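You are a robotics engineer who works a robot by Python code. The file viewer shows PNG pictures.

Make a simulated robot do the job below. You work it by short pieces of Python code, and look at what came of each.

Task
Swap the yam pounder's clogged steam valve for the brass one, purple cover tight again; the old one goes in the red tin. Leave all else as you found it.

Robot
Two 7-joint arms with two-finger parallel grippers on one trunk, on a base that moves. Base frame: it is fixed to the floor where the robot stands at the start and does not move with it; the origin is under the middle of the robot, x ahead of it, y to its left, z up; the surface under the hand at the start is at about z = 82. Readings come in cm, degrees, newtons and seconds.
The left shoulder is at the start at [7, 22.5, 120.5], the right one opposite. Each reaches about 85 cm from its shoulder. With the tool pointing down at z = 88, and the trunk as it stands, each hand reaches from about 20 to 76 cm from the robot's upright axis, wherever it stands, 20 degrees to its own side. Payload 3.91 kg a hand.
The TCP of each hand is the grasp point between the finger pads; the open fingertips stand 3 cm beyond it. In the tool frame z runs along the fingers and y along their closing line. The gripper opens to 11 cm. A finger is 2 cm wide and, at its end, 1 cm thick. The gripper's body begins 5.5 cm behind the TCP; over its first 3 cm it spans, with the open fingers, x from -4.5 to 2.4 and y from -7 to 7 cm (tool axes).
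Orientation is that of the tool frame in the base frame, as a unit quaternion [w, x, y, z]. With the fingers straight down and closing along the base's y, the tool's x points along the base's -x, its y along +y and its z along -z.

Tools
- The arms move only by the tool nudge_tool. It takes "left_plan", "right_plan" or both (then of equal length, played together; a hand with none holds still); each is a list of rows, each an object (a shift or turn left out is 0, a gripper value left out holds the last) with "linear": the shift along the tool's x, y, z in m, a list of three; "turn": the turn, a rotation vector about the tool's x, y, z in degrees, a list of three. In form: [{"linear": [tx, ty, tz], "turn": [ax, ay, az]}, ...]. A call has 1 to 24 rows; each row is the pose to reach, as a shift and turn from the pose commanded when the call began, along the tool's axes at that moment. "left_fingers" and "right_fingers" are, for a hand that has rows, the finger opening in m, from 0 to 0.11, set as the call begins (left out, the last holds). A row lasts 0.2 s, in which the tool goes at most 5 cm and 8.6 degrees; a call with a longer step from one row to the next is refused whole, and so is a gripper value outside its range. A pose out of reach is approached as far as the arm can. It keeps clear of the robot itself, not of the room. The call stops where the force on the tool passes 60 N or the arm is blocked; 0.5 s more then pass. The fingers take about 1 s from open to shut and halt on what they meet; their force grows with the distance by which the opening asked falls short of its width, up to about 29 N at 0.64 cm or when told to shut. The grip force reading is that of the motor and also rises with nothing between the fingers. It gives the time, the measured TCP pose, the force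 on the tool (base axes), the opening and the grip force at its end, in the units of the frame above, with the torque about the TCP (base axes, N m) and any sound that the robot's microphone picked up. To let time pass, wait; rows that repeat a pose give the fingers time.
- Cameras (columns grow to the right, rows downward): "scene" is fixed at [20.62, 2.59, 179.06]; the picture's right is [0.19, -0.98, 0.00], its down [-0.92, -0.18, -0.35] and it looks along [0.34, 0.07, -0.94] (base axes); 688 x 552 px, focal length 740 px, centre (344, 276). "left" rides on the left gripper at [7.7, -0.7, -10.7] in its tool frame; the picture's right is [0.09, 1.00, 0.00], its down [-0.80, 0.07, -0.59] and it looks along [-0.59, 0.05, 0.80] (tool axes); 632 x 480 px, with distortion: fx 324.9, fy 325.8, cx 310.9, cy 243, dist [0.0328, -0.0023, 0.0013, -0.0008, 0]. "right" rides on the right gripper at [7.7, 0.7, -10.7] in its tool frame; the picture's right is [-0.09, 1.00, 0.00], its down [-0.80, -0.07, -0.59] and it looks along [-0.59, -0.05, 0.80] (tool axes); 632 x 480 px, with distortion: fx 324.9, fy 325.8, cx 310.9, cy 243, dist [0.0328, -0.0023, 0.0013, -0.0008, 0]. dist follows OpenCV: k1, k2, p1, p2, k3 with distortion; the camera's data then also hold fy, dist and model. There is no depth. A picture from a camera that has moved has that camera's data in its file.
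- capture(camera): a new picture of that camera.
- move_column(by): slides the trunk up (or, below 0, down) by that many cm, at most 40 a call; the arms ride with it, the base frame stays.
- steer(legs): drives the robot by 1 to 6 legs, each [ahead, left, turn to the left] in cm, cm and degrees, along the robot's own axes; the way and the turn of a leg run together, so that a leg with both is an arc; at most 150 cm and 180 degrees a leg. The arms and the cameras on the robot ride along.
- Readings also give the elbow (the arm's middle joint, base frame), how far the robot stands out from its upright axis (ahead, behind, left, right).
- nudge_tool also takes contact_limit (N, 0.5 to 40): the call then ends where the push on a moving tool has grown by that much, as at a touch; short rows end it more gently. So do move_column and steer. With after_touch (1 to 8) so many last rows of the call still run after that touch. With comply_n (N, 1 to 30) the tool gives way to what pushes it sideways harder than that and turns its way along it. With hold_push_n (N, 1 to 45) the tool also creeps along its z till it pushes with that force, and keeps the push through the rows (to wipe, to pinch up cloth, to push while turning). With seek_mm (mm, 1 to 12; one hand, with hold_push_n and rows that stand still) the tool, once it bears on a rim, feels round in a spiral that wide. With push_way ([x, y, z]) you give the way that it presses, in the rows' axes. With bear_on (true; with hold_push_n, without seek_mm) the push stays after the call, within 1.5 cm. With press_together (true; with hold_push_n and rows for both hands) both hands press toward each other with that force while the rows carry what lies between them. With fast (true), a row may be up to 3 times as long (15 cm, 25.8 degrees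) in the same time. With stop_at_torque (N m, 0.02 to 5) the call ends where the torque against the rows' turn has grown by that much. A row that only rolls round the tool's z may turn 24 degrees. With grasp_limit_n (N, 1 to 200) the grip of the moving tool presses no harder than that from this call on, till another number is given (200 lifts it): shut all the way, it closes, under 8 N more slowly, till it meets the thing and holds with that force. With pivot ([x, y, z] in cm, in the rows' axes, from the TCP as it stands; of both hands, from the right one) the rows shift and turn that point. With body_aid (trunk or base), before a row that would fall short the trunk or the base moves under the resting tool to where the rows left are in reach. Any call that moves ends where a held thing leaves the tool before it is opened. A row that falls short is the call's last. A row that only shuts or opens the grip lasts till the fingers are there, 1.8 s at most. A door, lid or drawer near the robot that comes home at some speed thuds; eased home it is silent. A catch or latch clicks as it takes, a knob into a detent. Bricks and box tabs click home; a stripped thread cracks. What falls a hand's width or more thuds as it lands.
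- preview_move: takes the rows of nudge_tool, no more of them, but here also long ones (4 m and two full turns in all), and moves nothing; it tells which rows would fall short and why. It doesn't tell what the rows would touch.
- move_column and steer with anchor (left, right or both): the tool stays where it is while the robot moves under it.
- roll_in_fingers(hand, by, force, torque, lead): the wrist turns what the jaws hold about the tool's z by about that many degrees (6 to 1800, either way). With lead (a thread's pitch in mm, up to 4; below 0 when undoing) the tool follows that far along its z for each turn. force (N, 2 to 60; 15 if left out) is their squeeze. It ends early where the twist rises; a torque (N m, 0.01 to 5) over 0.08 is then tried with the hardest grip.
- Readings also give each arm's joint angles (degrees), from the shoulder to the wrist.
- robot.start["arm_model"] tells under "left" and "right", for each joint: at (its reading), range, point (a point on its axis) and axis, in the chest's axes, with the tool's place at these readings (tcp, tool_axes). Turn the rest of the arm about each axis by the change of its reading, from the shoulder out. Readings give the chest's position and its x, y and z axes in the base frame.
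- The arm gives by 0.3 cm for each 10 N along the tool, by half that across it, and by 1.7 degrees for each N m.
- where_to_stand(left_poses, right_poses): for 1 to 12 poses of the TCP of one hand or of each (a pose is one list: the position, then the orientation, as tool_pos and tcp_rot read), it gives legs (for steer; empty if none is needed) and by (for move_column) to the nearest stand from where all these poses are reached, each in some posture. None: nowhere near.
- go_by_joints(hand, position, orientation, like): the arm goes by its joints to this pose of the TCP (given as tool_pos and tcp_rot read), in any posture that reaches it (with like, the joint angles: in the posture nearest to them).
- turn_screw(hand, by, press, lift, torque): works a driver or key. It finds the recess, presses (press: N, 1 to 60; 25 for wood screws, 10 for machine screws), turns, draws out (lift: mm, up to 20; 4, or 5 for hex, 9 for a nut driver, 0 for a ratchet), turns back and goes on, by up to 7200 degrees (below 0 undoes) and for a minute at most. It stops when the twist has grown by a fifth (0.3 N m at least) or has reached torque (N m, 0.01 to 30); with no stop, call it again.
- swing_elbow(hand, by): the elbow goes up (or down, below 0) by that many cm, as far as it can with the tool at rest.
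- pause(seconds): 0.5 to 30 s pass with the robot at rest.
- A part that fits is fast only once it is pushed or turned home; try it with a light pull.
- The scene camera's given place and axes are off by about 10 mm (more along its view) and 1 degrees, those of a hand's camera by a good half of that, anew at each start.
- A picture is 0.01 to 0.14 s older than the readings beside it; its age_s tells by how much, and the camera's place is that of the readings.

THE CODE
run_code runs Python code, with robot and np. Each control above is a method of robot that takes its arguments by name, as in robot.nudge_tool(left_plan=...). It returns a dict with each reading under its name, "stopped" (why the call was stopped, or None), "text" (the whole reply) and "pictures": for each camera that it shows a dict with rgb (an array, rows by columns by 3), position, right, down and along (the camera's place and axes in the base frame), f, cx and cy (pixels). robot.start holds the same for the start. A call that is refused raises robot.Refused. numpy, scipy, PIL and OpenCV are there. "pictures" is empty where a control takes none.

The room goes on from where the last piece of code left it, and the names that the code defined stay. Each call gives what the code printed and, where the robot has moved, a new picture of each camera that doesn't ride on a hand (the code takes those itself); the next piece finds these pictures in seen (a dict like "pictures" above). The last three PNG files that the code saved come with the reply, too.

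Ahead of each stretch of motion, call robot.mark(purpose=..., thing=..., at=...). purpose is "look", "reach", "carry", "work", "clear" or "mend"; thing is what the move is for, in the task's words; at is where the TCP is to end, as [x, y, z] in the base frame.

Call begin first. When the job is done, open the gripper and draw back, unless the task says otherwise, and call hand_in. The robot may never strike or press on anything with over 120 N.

Request:
begin()

```text
The code runs in /workdir/runs/start0.
time: 0.0
left_tool_pos: [50.02, 35.6, 117.09]
left_tcp_rot: [-0.001, 0.0, 1.0, 0.0]
left_ft_force: [-0.9, 0.2, -0.1]
left_moment: [-0.03, 0.01, 0.01]
left_finger_gap: 11.01
left_grip_force: 0.1
left_joint angles: [-25.7, 146.2, 26.4, 85.4, -80.5, 49.3, 116.3]
left_elbow: [19.48, 38.38, 142.25]
right_tool_pos: [52.93, -16.64, 117.86]
right_tcp_rot: [0.0, 0.0, 1.0, -0.001]
right_ft_force: [0.6, 0.4, 0.5]
right_moment: [0.0, 0.01, 0.03]
right_finger_gap: 10.99
right_grip_force: 0.1
right_joint angles: [141.5, 18.9, -129.5, 79.9, -83.7, 49.7, 136.3]
right_elbow: [25.7, -30.93, 142.48]
trunk travel left (down, up): [-70.0, 24.0]
robot x, y, heading: [0.13, -0.12, -0.1]
stands out: [58.2, 26.5, 46.3, 38.7]
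chest position: [0.47, 0.13, 120.51]
chest axes: [[1.0, 0.0, -0.0042], [0.0, 1.0, -0.0008], [0.0042, 0.0008, 1.0]]
at 0 s; pictures: scene
```

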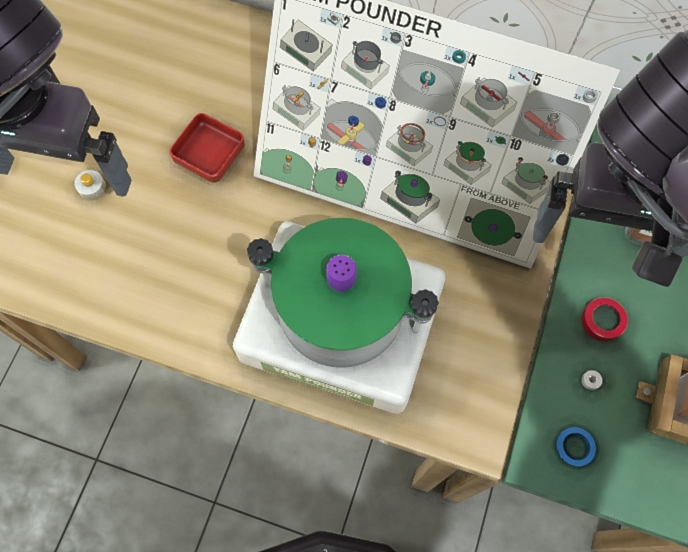

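```python
from PIL import Image
import cv2
print(robot.start.keys())
print(robot.start['arm_model'])
pics={}
for c in ['scene','left','right']:
    r=robot.capture(camera=c)
    p=r['pictures'][c]
    pics[c]=p
    print(c,{k:v for k,v in p.items() if k!='rgb'})
Image.fromarray(pics['left']['rgb']).save('left.png')
Image.fromarray(pics['right']['rgb']).save('right.png')
im=Image.fromarray(pics['scene']['rgb']).crop((240,0,640,280)).resize((1600,1120),Image.LANCZOS); im.save('board.png')
```

```text
dict_keys(['stopped', 'text', 'time', 'left_tool_pos', 'left_tcp_rot', 'left_ft_force', 'left_moment', 'left_finger_gap', 'left_grip_force', 'left_joint angles', 'left_elbow', 'right_tool_pos', 'right_tcp_rot', 'right_ft_force', 'right_moment', 'right_finger_gap', 'right_grip_force', 'right_joint angles', 'right_elbow', 'trunk travel left (down, up)', 'robot x, y, heading', 'stands out', 'chest position', 'chest axes', 'pictures', 'arm_model'])
{'left': {'at': [-25.68, 146.16, 26.38, 85.44, -80.46, 49.31, 116.26], 'range': [[-66.0, 170.0], [-23.0, 147.0], [-147.0, 147.0], [2.0, 144.0], [-84.0, 84.0], [-115.0, 115.0], [-172.0, 172.0]], 'point': [[6.49, 15.41, 0.06], [6.49, 22.41, 0.06], [9.7, 27.42, 6.82], [19.03, 38.36, 22.26], [46.4, 30.31, 20.89], [48.96, 35.41, 16.02], [49.0, 35.42, 10.52]], 'axis': [[0.0, -1.0, -0.0008], [0.9031, 0.0003, -0.4295], [-0.3568, -0.5563, -0.7505], [0.1869, 0.7446, -0.6408], [-0.2828, -0.5839, -0.761], [-0.8968, 0.4424, -0.0062], [-0.0074, -0.001, 1.0]], 'slides': [False, False, False, False, False, False, False], 'tcp': [49.1, 35.43, -2.98], 'tool_axes': [[-1.0, 0.0, -0.0074], [0.0, 1.0, 0.001], [0.0074, 0.001, -1.0]]}, 'right': {'at': [141.48, 18.88, -129.52, 79.9, -83.74, 49.68, 136.33], 'range': [[-66.0, 170.0], [-23.0, 147.0], [-147.0, 147.0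], [2.0, 144.0], [-84.0, 84.0], [-115.0, 115.0], [-172.0, 172.0]], 'point': [[6.49, -15.59, 0.04], [6.49, -22.59, 0.03], [11.77, -25.51, 6.71], [25.39, -30.86, 21.91], [47.6, -12.89, 21.61], [51.77, -16.83, 16.78], [51.81, -16.83, 11.28]], 'axis': [[0.0, -1.0, -0.0008], [0.785, 0.0005, -0.6195], [0.5861, -0.3242, 0.7425], [-0.478, 0.6016, 0.64], [0.4623, -0.4472, 0.7657], [0.6903, 0.7235, 0.0058], [0.0077, 0.0006, -1.0]], 'slides': [False, False, False, False, False, False, False], 'tcp': [51.92, -16.82, -2.22], 'tool_axes': [[-1.0, -0.0003, -0.0077], [-0.0003, 1.0, 0.0006], [0.0077, 0.0006, -1.0]]}}
scene {'position': array([ 20.62,   2.59, 179.06]), 'right': array([ 0.1921, -0.9814,  0.    ]), 'down': array([-0.9196, -0.18  , -0.3492]), 'along': array([ 0.3427,  0.0671, -0.9371]), 'f': 740.2, 'cx': 344.0, 'cy': 276.0, 'age_s': 0.043}
left {'position': array([ 42.21,  34.91, 127.91]), 'right': array([-8.90e-02,  9.96e-01, -7.00e-04]), 'down': array([0.803 , 0.0723, 0.5915]), 'along': array([ 0.5892,  0.0521, -0.8062]), 'f': 324.9, 'cx': 310.9, 'cy': 243.0, 'fy': 325.8, 'dist': array([ 0.0328, -0.0023,  0.0013, -0.0008,  0.    ]), 'model': 'radial', 'age_s': 0.028}
right {'position': array([ 45.15, -15.73, 128.62]), 'right': array([ 0.0888,  0.996 , -0.002 ]), 'down': array([ 0.8001, -0.0701,  0.5958]), 'along': array([ 0.5932, -0.0545, -0.8032]), 'f': 324.9, 'cx': 310.9, 'cy': 243.0, 'fy': 325.8, 'dist': array([ 0.0328, -0.0023,  0.0013, -0.0008,  0.    ]), 'model': 'radial', 'age_s': 0.041}
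at 0 s; pictures: left.png, right.png, board.png
```

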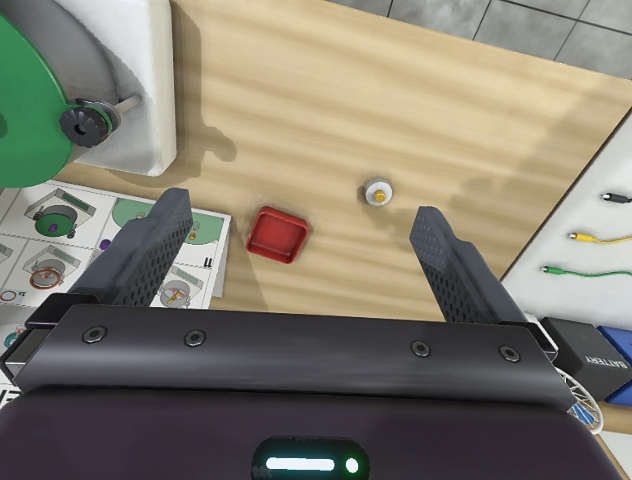

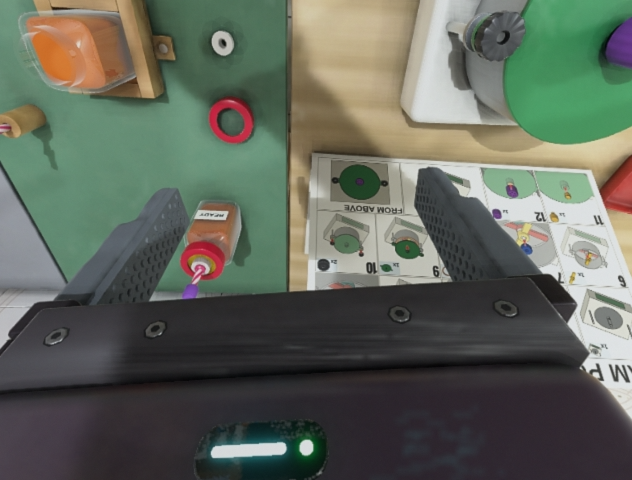

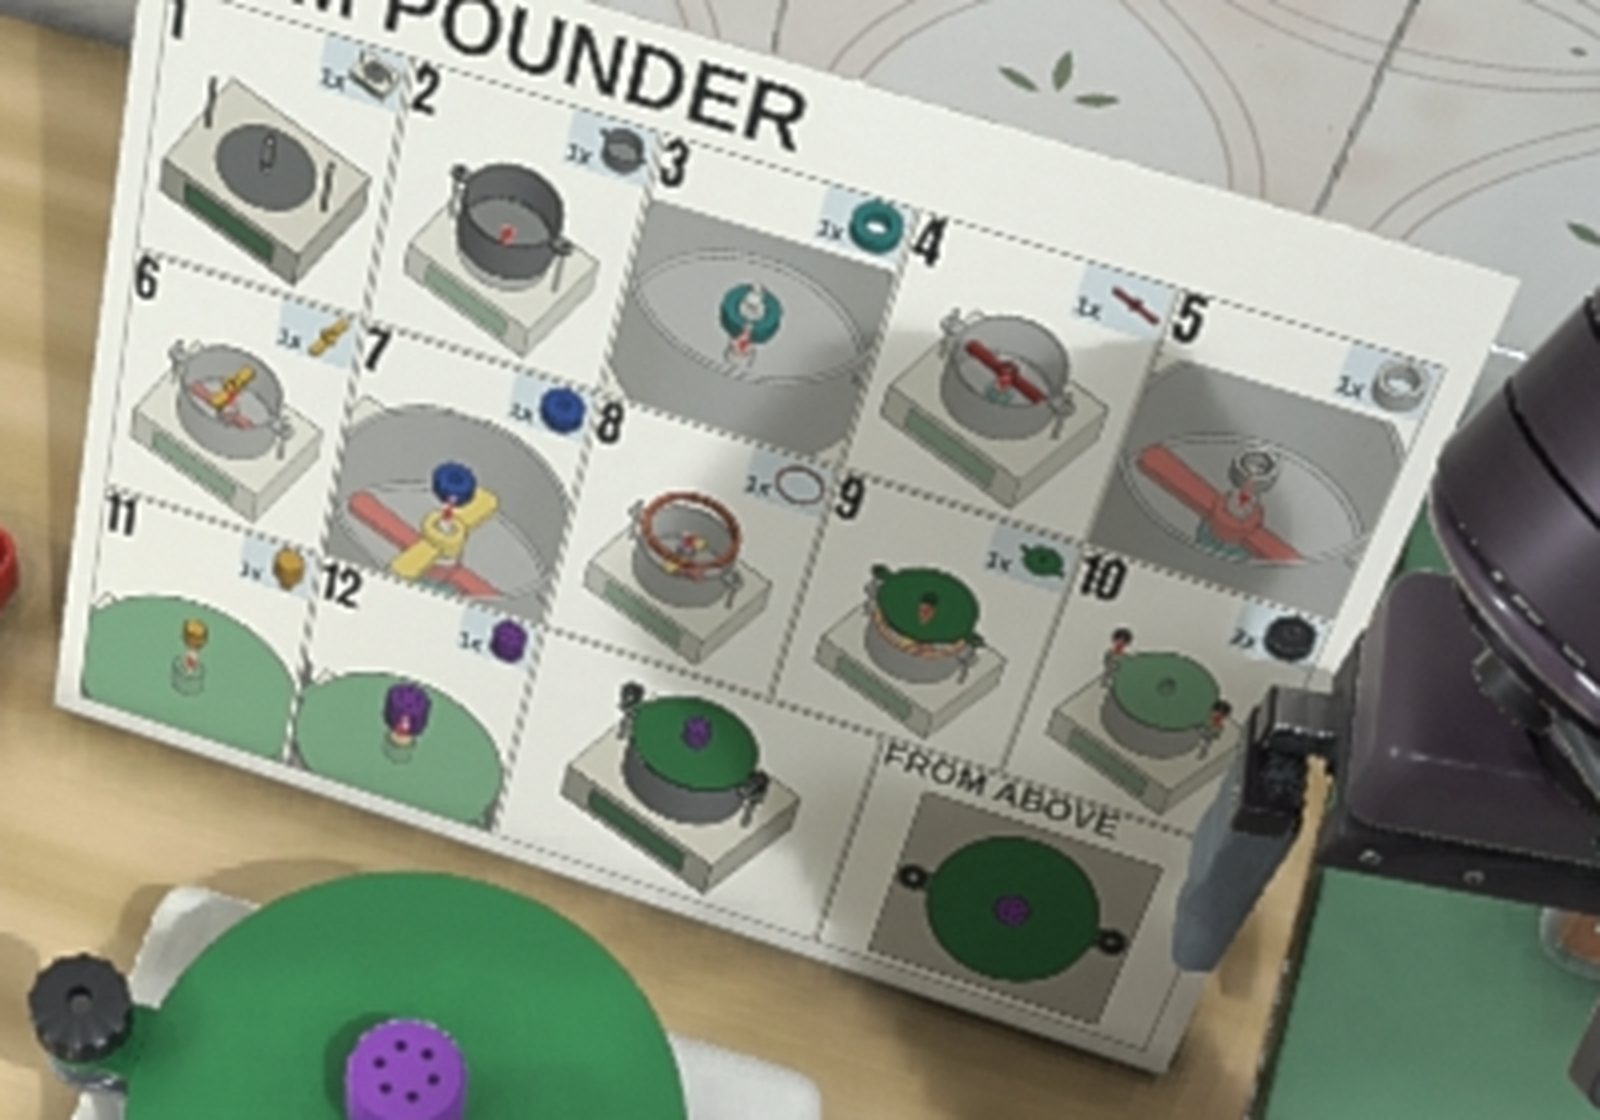

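```python
def crop(p,box,s,name):
    a=p['rgb'] if isinstance(p,dict) else p
    im=Image.fromarray(a).crop(box); im=im.resize((im.width*s,im.height*s),Image.BICUBIC); im.save(name); return im
crop(pics['scene'],(250,120,390,220),10,'a.png')
crop(pics['scene'],(230,200,450,380),6,'b.png')
a=crop(pics['scene'],(60,155,120,215),12,'tmp.png'); b=crop(pics['left'],(348,163,408,223),12,'tmp.png')
im=Image.new('RGB',(1440,720)); im.paste(a,(0,0)); im.paste(b,(720,0)); im.save('c.png')
import os; os.remove('tmp.png')
```

```text
at 0 s; pictures: a.png, b.png, c.png
```

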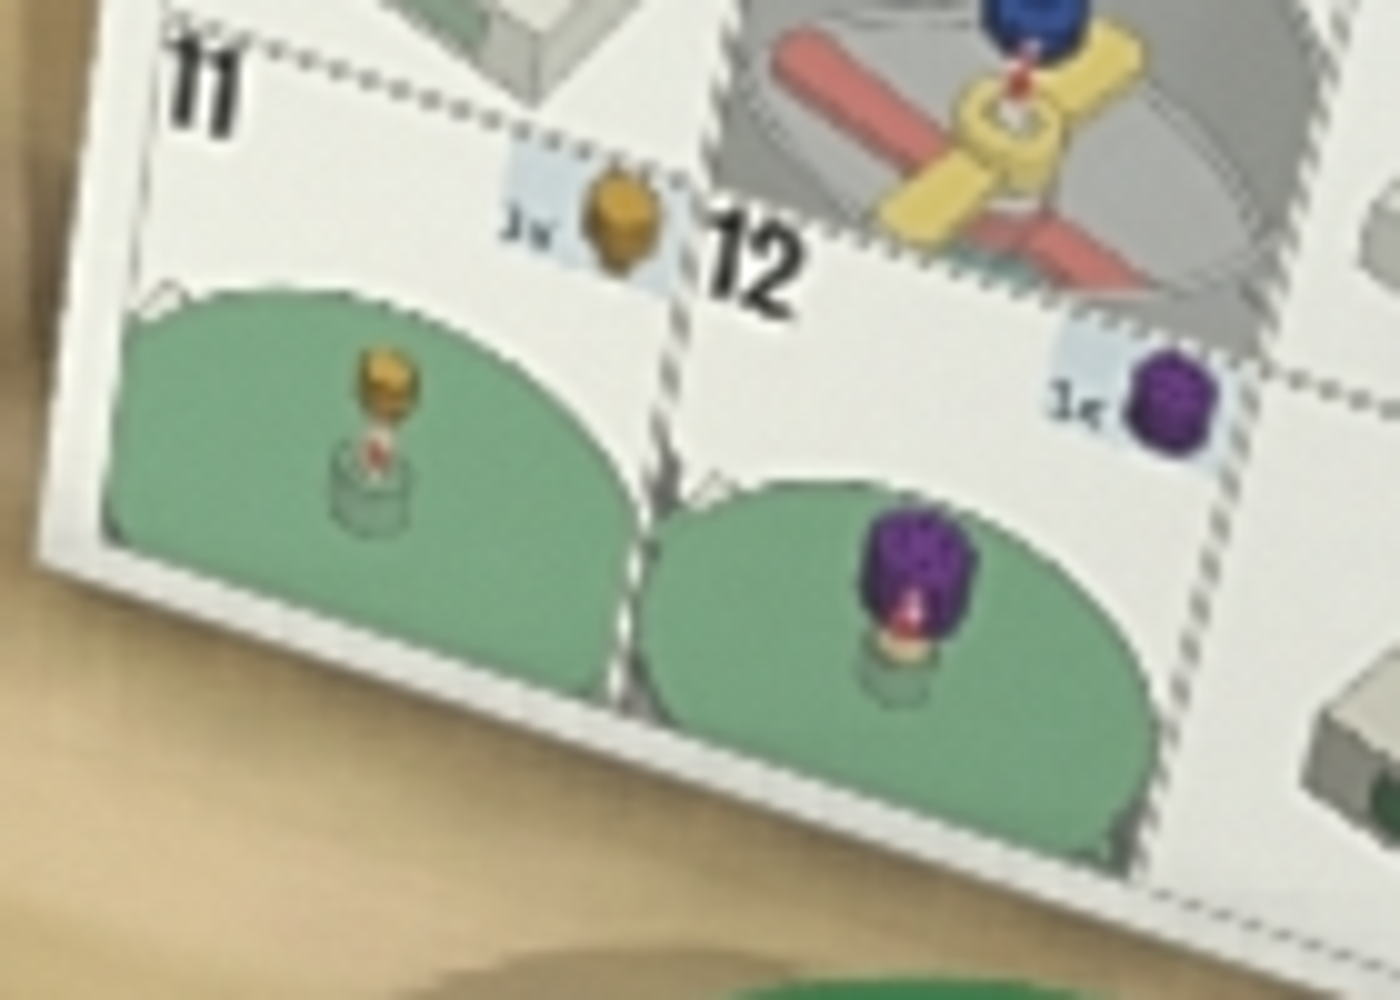

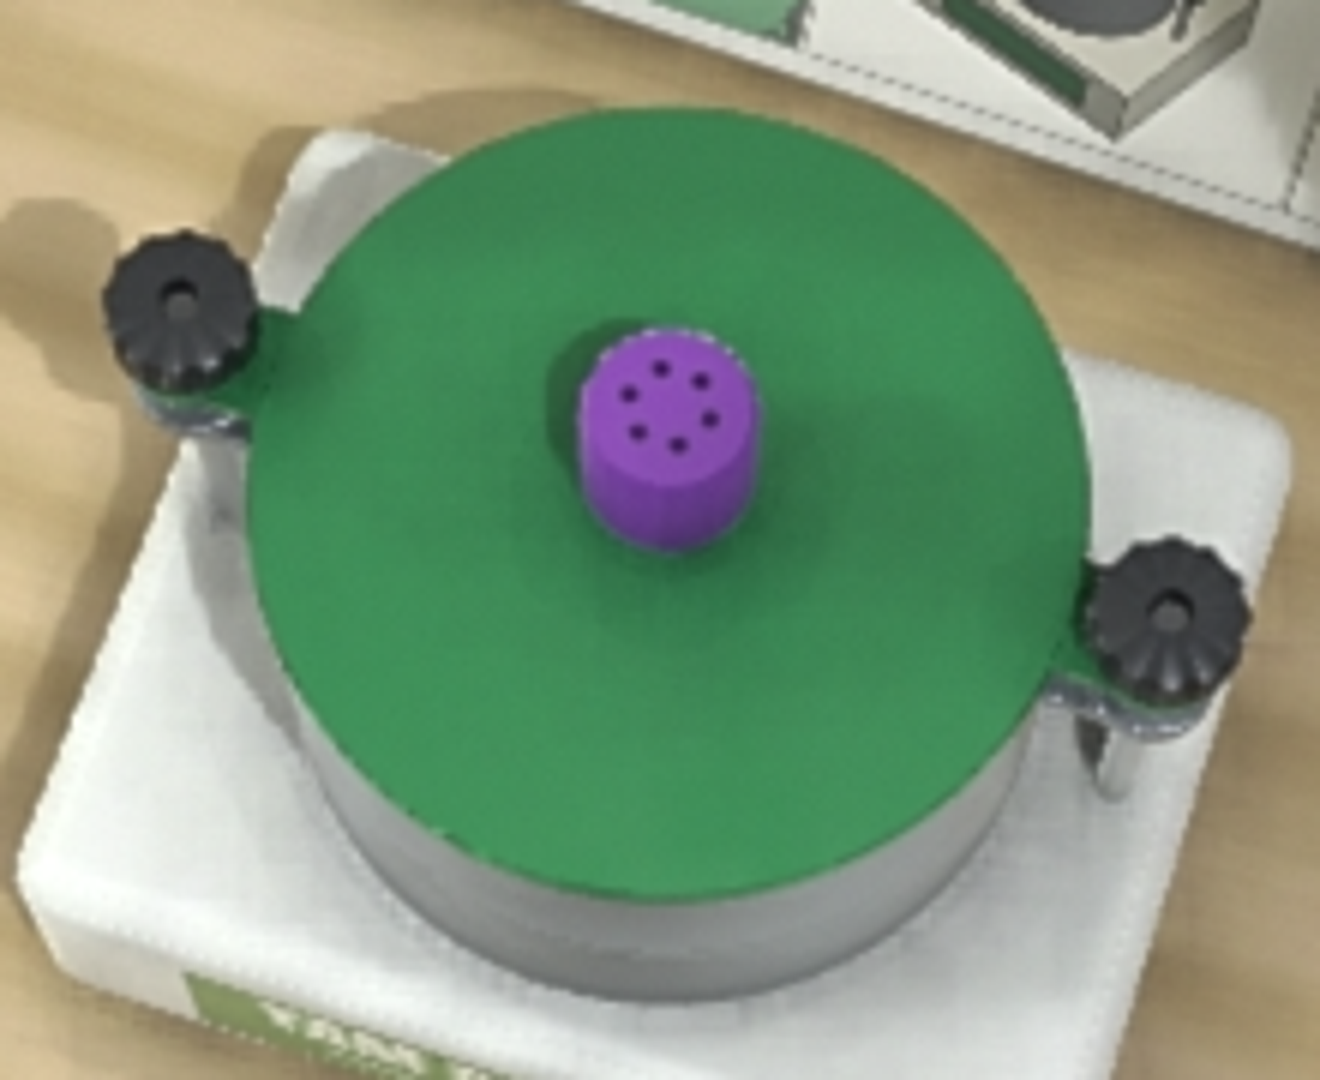

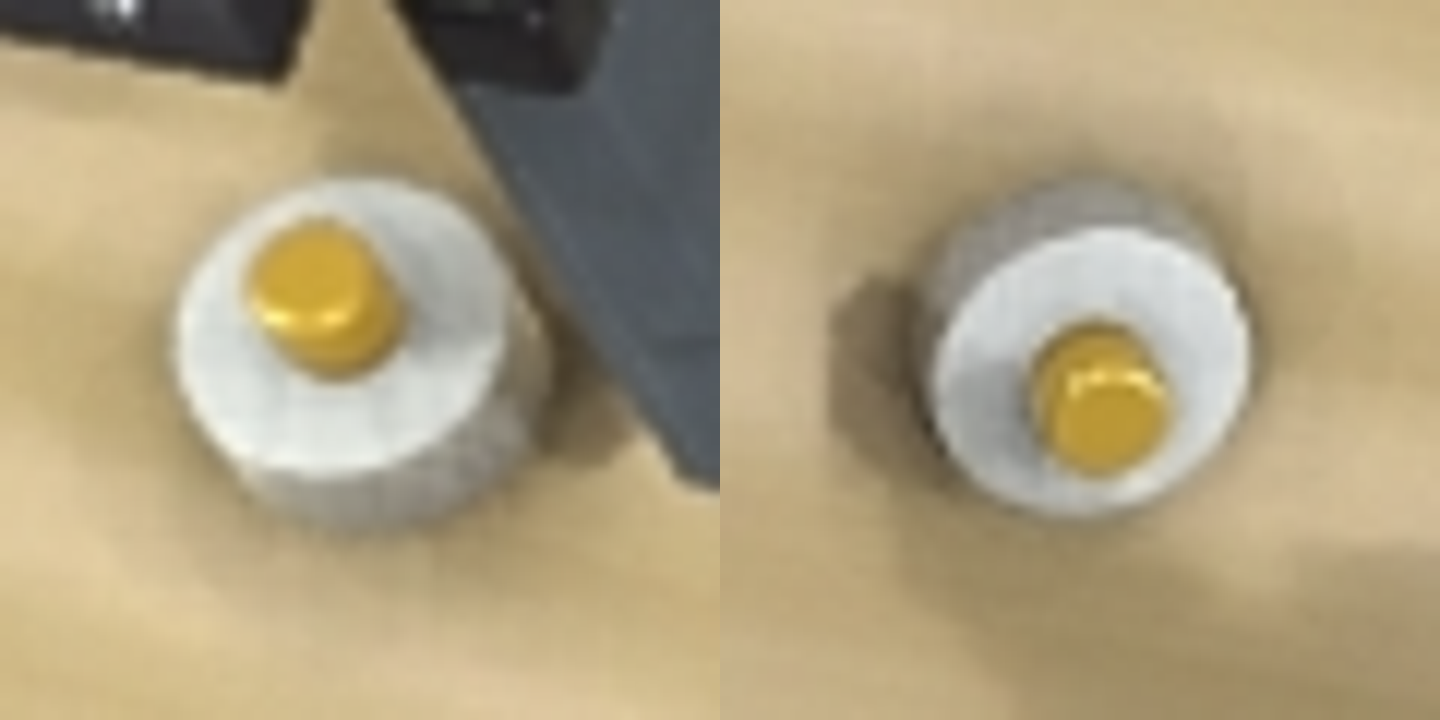

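```python
from scipy.spatial.transform import Rotation as Rot
from scipy.optimize import least_squares
def ray(p,u,v):
    if 'dist' in p:
        K=np.array([[p['f'],0,p['cx']],[0,p['fy'],p['cy']],[0,0,1]])
        x,y=cv2.undistortPoints(np.array([[[u,v]]],float),K,np.array(p['dist']))[0,0]
    else:
        x,y=(u-p['cx'])/p['f'],(v-p['cy'])/p['f']
    d=x*np.array(p['right'])+y*np.array(p['down'])+np.array(p['along'])
    return np.array(p['position'],float),d/np.linalg.norm(d)
def proj(p,X):
    X=np.atleast_2d(X)-np.array(p['position'])
    c=np.stack([X@p['right'],X@p['down'],X@p['along']],1)
    x,y=c[:,0]/c[:,2],c[:,1]/c[:,2]
    if 'dist' in p:
        k1,k2,p1,p2,k3=p['dist']; r2=x*x+y*y; f=1+k1*r2+k2*r2*r2
        x,y=x*f+2*p1*x*y+p2*(r2+2*x*x), y*f+p1*(r2+2*y*y)+2*p2*x*y
        return np.stack([p['cx']+p['f']*x,p['cy']+p['fy']*y],1)
    return np.stack([p['cx']+p['f']*x,p['cy']+p['f']*y],1)
def atz(p,u,v,z):
    o,d=ray(p,u,v); return o+d*(z-o[2])/d[2]
def tri(obs):
    A=np.zeros((3,3));b=np.zeros(3);rs=[]
    for p,u,v in obs:
        o,d=ray(p,u,v);M=np.eye(3)-np.outer(d,d);A+=M;b+=M@o;rs.append((o,M))
    X=np.linalg.solve(A,b)
    return X.round(2),[round(float(np.linalg.norm(M@(X-o))),2) for o,M in rs]
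S,L,R=pics['scene'],pics['left'],pics['right']
print('brass top',tri([(S,60+312/12-.5,155+275/12-.5),(L,348+(1105-720)/12-.5,163+420/12-.5)]))
print('holder top',tri([(S,60+340/12-.5,155+328/12-.5),(L,348+(1092-720)/12-.5,163+372/12-.5)]))
print('knobL',tri([(S,230+180/6-.5,200+298/6-.5),(L,78,128)]))
print('knobR',tri([(S,230+1170/6-.5,200+610/6-.5),(R,503,36)]))
print('board corner L',tri([(S,254,176),(L,231,215)]))
print('board corner R',tri([(S,531,268),(R,312,153)]))
print('red ring',tri([(S,605,317),(R,231,120)]))
for z in [96,98,100,102,104]:
    print(z,atz(S,230+669/6-.5,200+407/6-.5,z))
a=crop(R,(440,0,632,160),6,'a.png'); b=crop(L,(0,0,200,200),6,'b.png')
a=crop(S,(160,100,260,200),7,'c.png'); b=crop(L,(230,185,330,285),7,'c.png')
im=Image.new('RGB',(1400,700)); im.paste(a,(0,0)); im.paste(b,(700,0)); im.save('c.png')
```

```text
brass top (array([59.25, 44.38, 93.8 ]), [0.5, 0.5])
holder top (array([59.29, 44.47, 92.59]), [0.56, 0.56])
knobL (array([ 50.85,  18.05, 102.29]), [0.77, 0.77])
knobR (array([48.83, -1.28, 98.61]), [0.04, 0.04])
board corner L (array([68.07, 25.01, 85.6 ]), [0.8, 0.8])
board corner R (array([ 66.14, -17.58,  73.64]), [0.19, 0.19])
red ring (array([ 59.15, -29.05,  76.16]), [0.57, 0.57])
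96 [52.01759755  9.10519968 96.        ]
98 [51.26157546  8.94832032 98.        ]
100 [ 50.50555336   8.79144097 100.        ]
102 [ 49.74953127   8.63456161 102.        ]
104 [ 48.99350918   8.47768225 104.        ]
at 0 s; pictures: a.png, b.png, c.png
```

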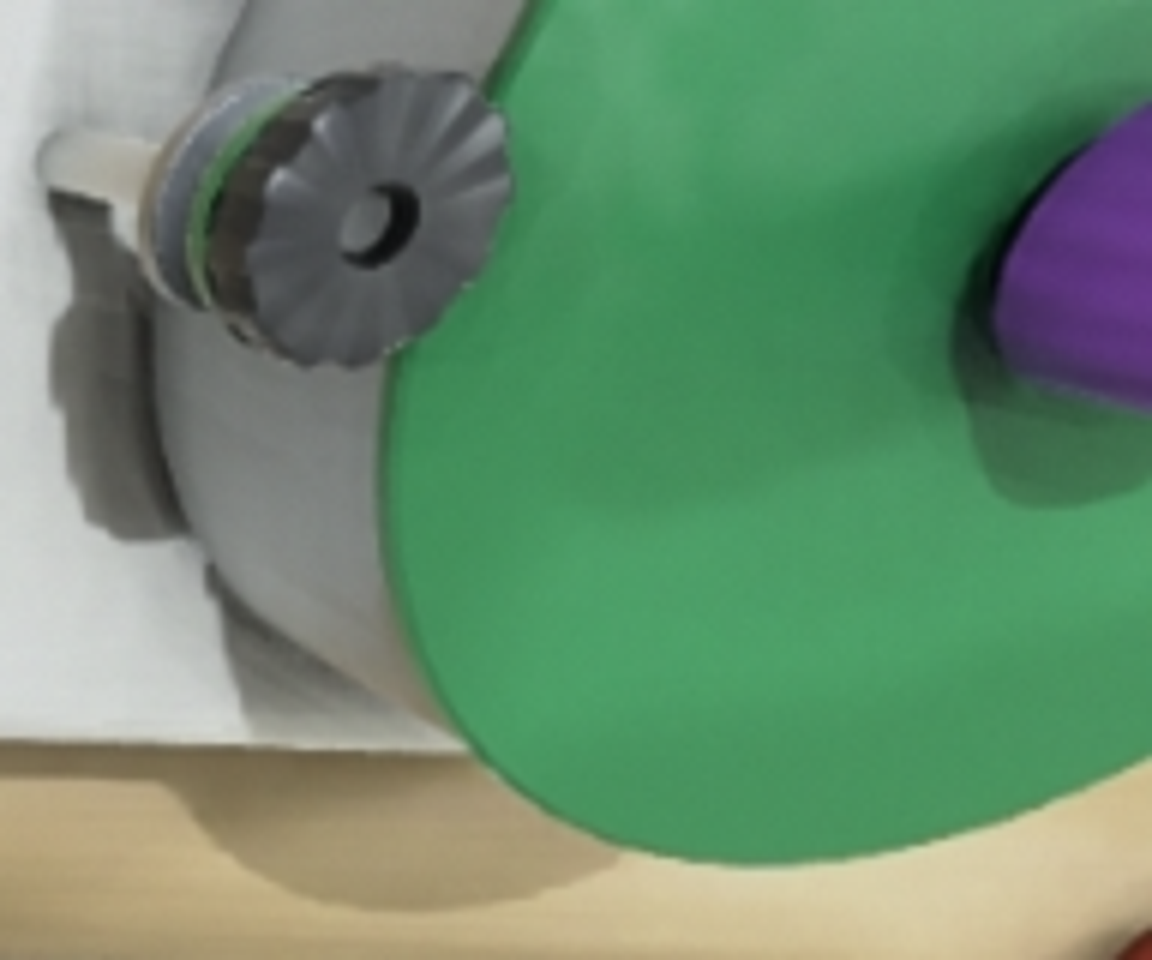

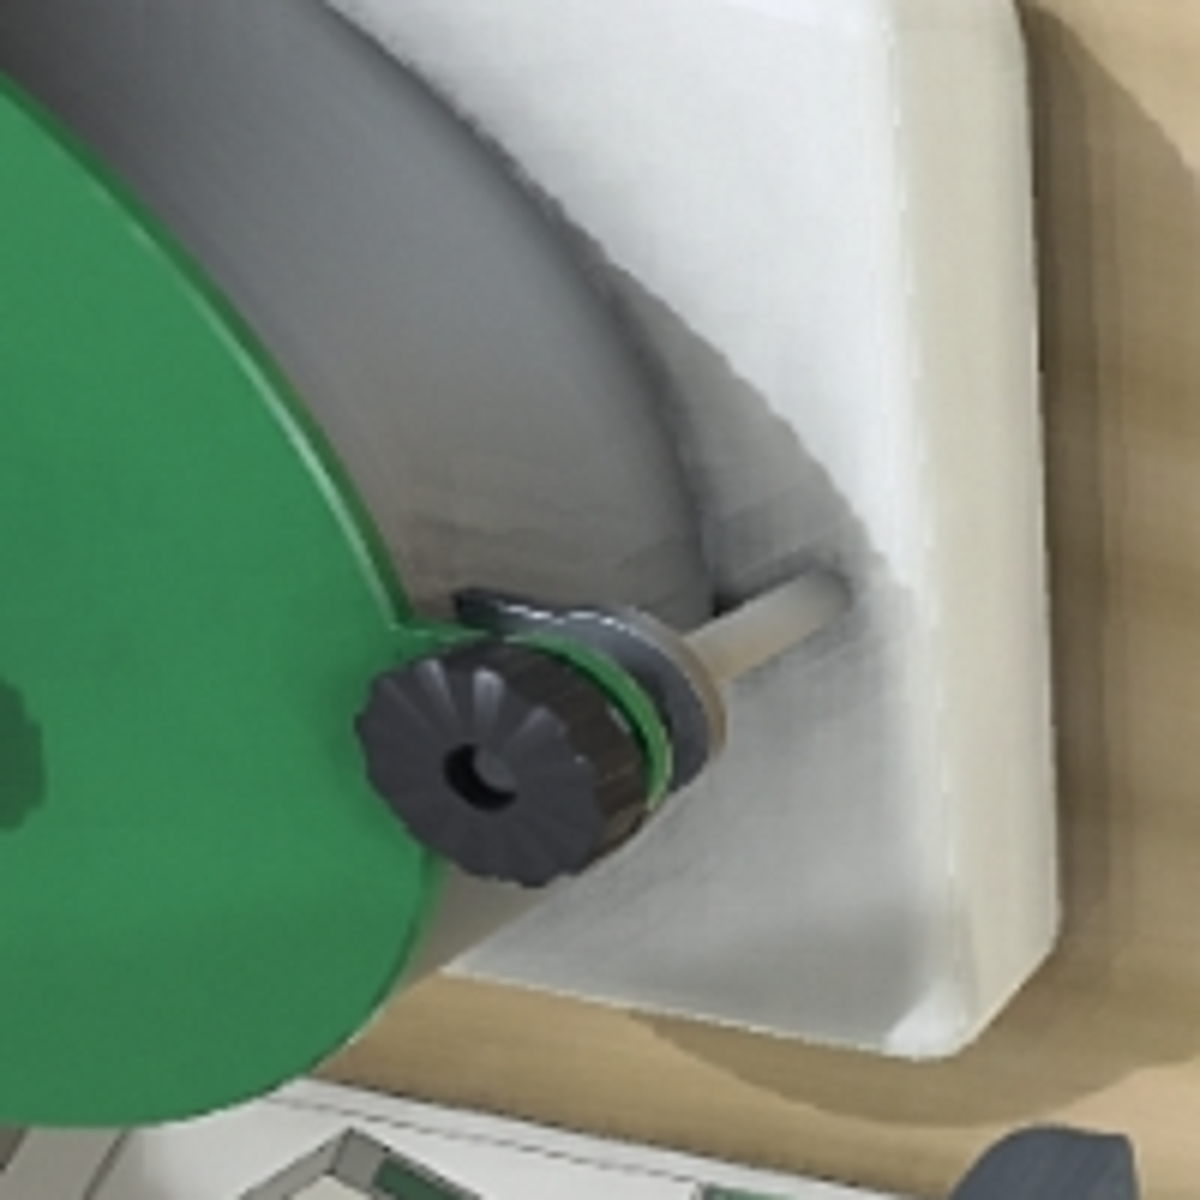

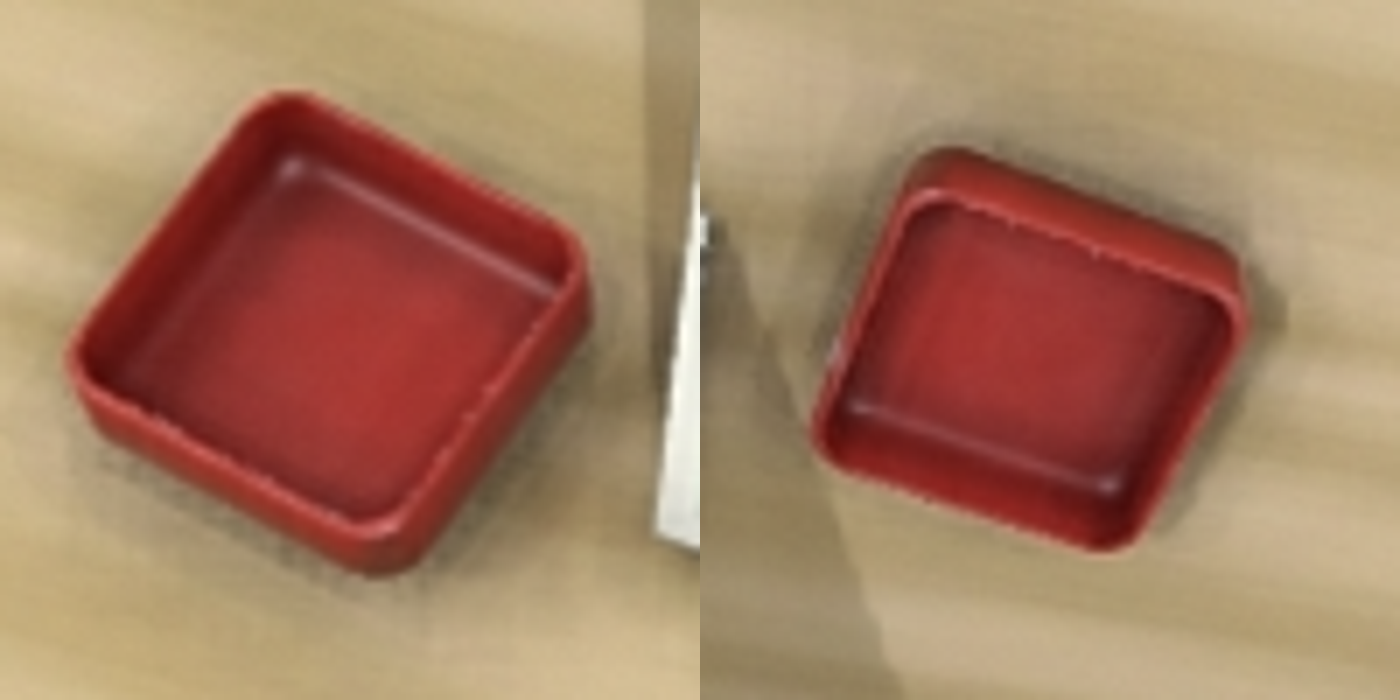

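```python
from PIL import ImageDraw
def q2R(q): return Rot.from_quat([q[1],q[2],q[3],q[0]]).as_matrix()
def gridcrop(p,box,s,pts=None,step=10):
    a=p['rgb'] if isinstance(p,dict) else p
    im=Image.fromarray(a).crop(box); im=im.resize((im.width*s,im.height*s),Image.BICUBIC)
    d=ImageDraw.Draw(im)
    for u in range((box[0]+step-1)//step*step,box[2],step):
        x=(u-box[0]+.5)*s; d.line([x,0,x,8],fill=(255,255,0)); d.text((x+2,8),str(u),fill=(255,255,0))
    for v in range((box[1]+step-1)//step*step,box[3],step):
        y=(v-box[1]+.5)*s; d.line([0,y,8,y],fill=(255,255,0)); d.text((10,y-4),str(v),fill=(255,255,0))
    if pts is not None:
        for u,v in pts:
            x=(u-box[0]+.5)*s;y=(v-box[1]+.5)*s; d.ellipse([x-2,y-2,x+2,y+2],fill=(0,255,255))
    return im
st=robot.start
for h,p,n in [('left',L,'a.png'),('right',R,'b.png')]:
    T=np.array(st[h+'_tool_pos']);M=q2R(st[h+'_tcp_rot'])
    P=np.array([[x,y,3] for x in(-1,0,1) for y in(-6.5,-5.5,5.5,6.5)])
    uv=proj(p,T+P@M.T); print(h,uv.round(1).tolist())
    gridcrop(p,(110,140,490,280),4,uv,20).save(n)
gridcrop(R,(290,130,632,300),4,None,20).save('c.png')
```

```text
left [[177.0, 211.9], [197.9, 213.5], [416.4, 230.1], [435.6, 231.6], [173.7, 193.6], [195.4, 195.4], [422.1, 213.3], [442.0, 214.9], [170.1, 173.9], [192.7, 175.8], [428.3, 195.2], [449.0, 196.9]]
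right [[181.8, 230.4], [201.1, 228.9], [420.2, 212.4], [441.0, 210.8], [175.1, 213.6], [195.2, 212.0], [422.6, 194.3], [444.3, 192.5], [167.9, 195.4], [188.8, 193.8], [425.1, 174.7], [447.7, 172.7]]
at 0 s; pictures: a.png, b.png, c.png
```

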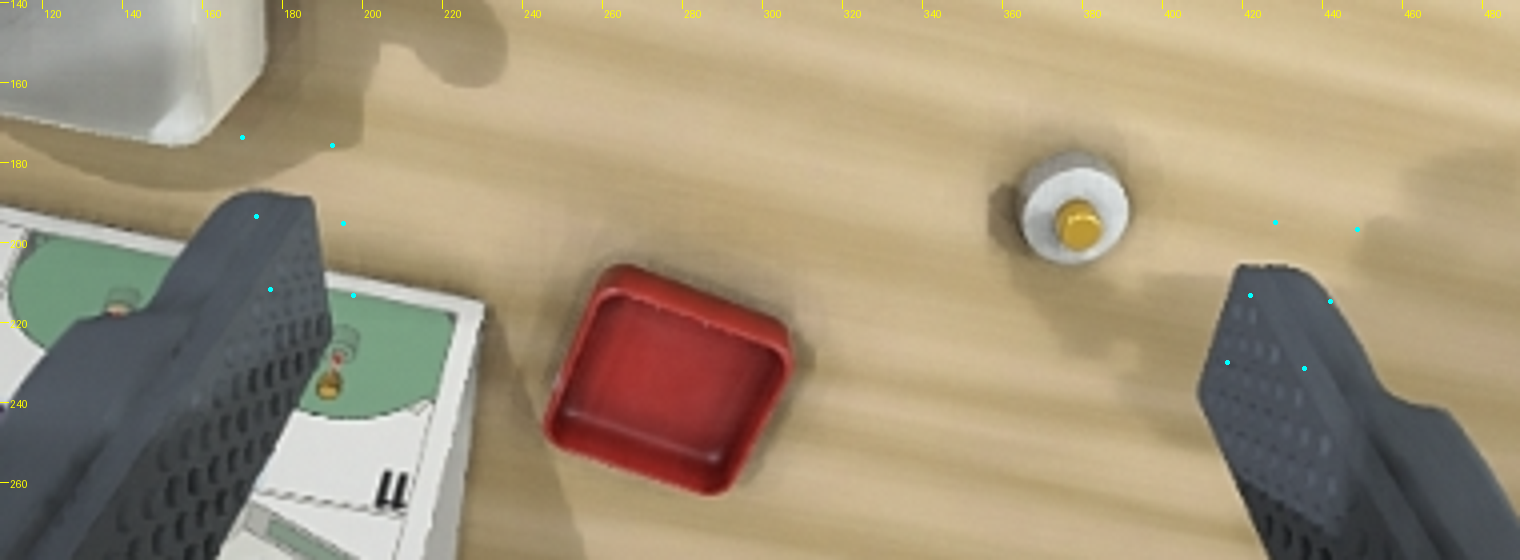

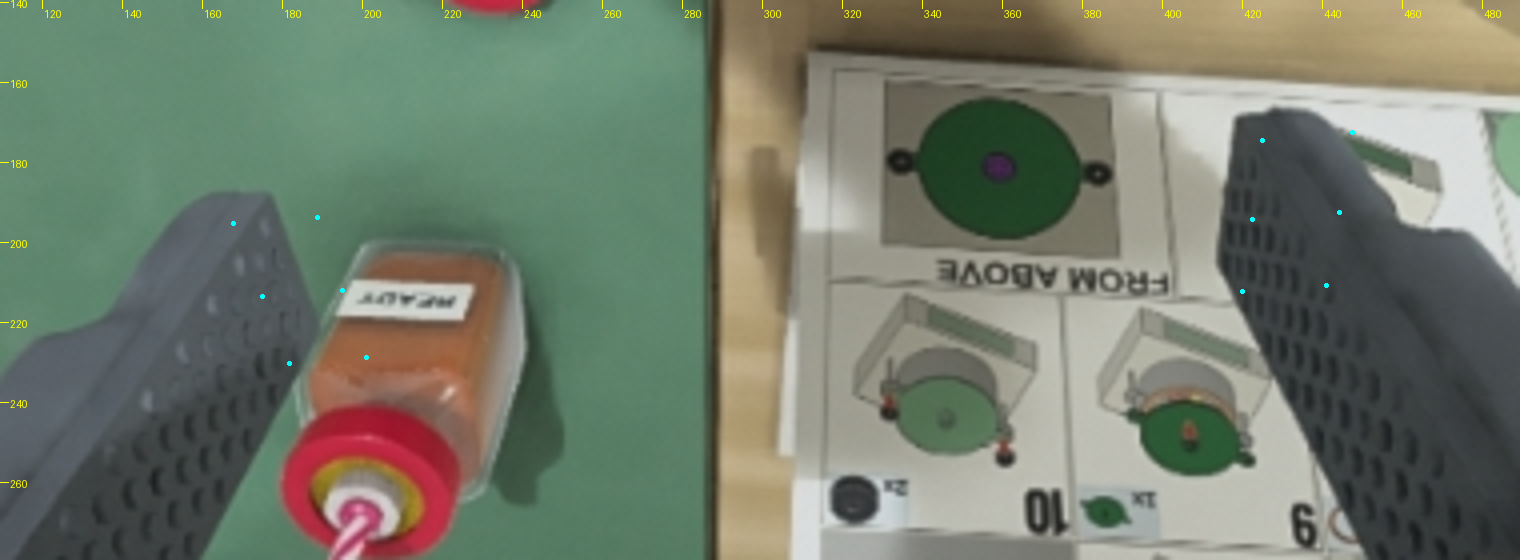

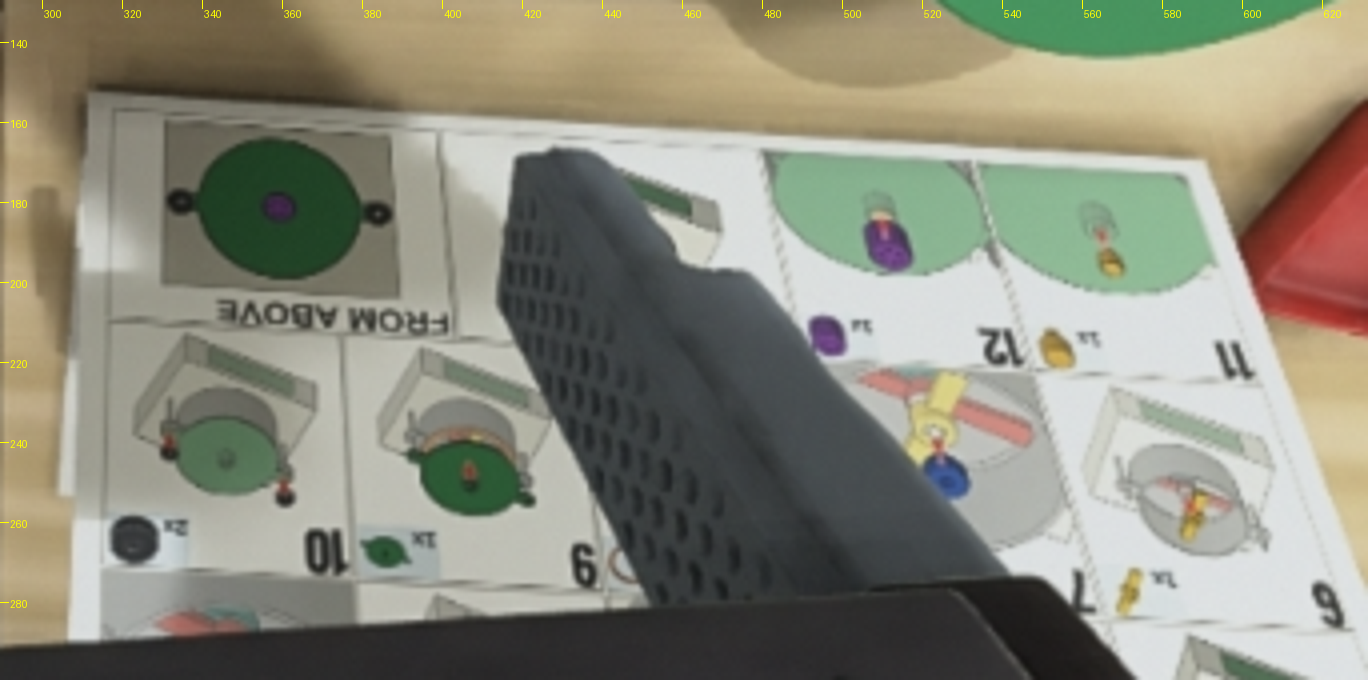

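```python
gridcrop(S,(150,90,400,230),6,None,10).save('a.png')
gridcrop(S,(400,130,660,400),5,None,10).save('b.png')
gridcrop(L,(0,170,320,330),5,None,10).save('c.png')
```

```text
at 0 s; pictures: a.png, b.png, c.png
```

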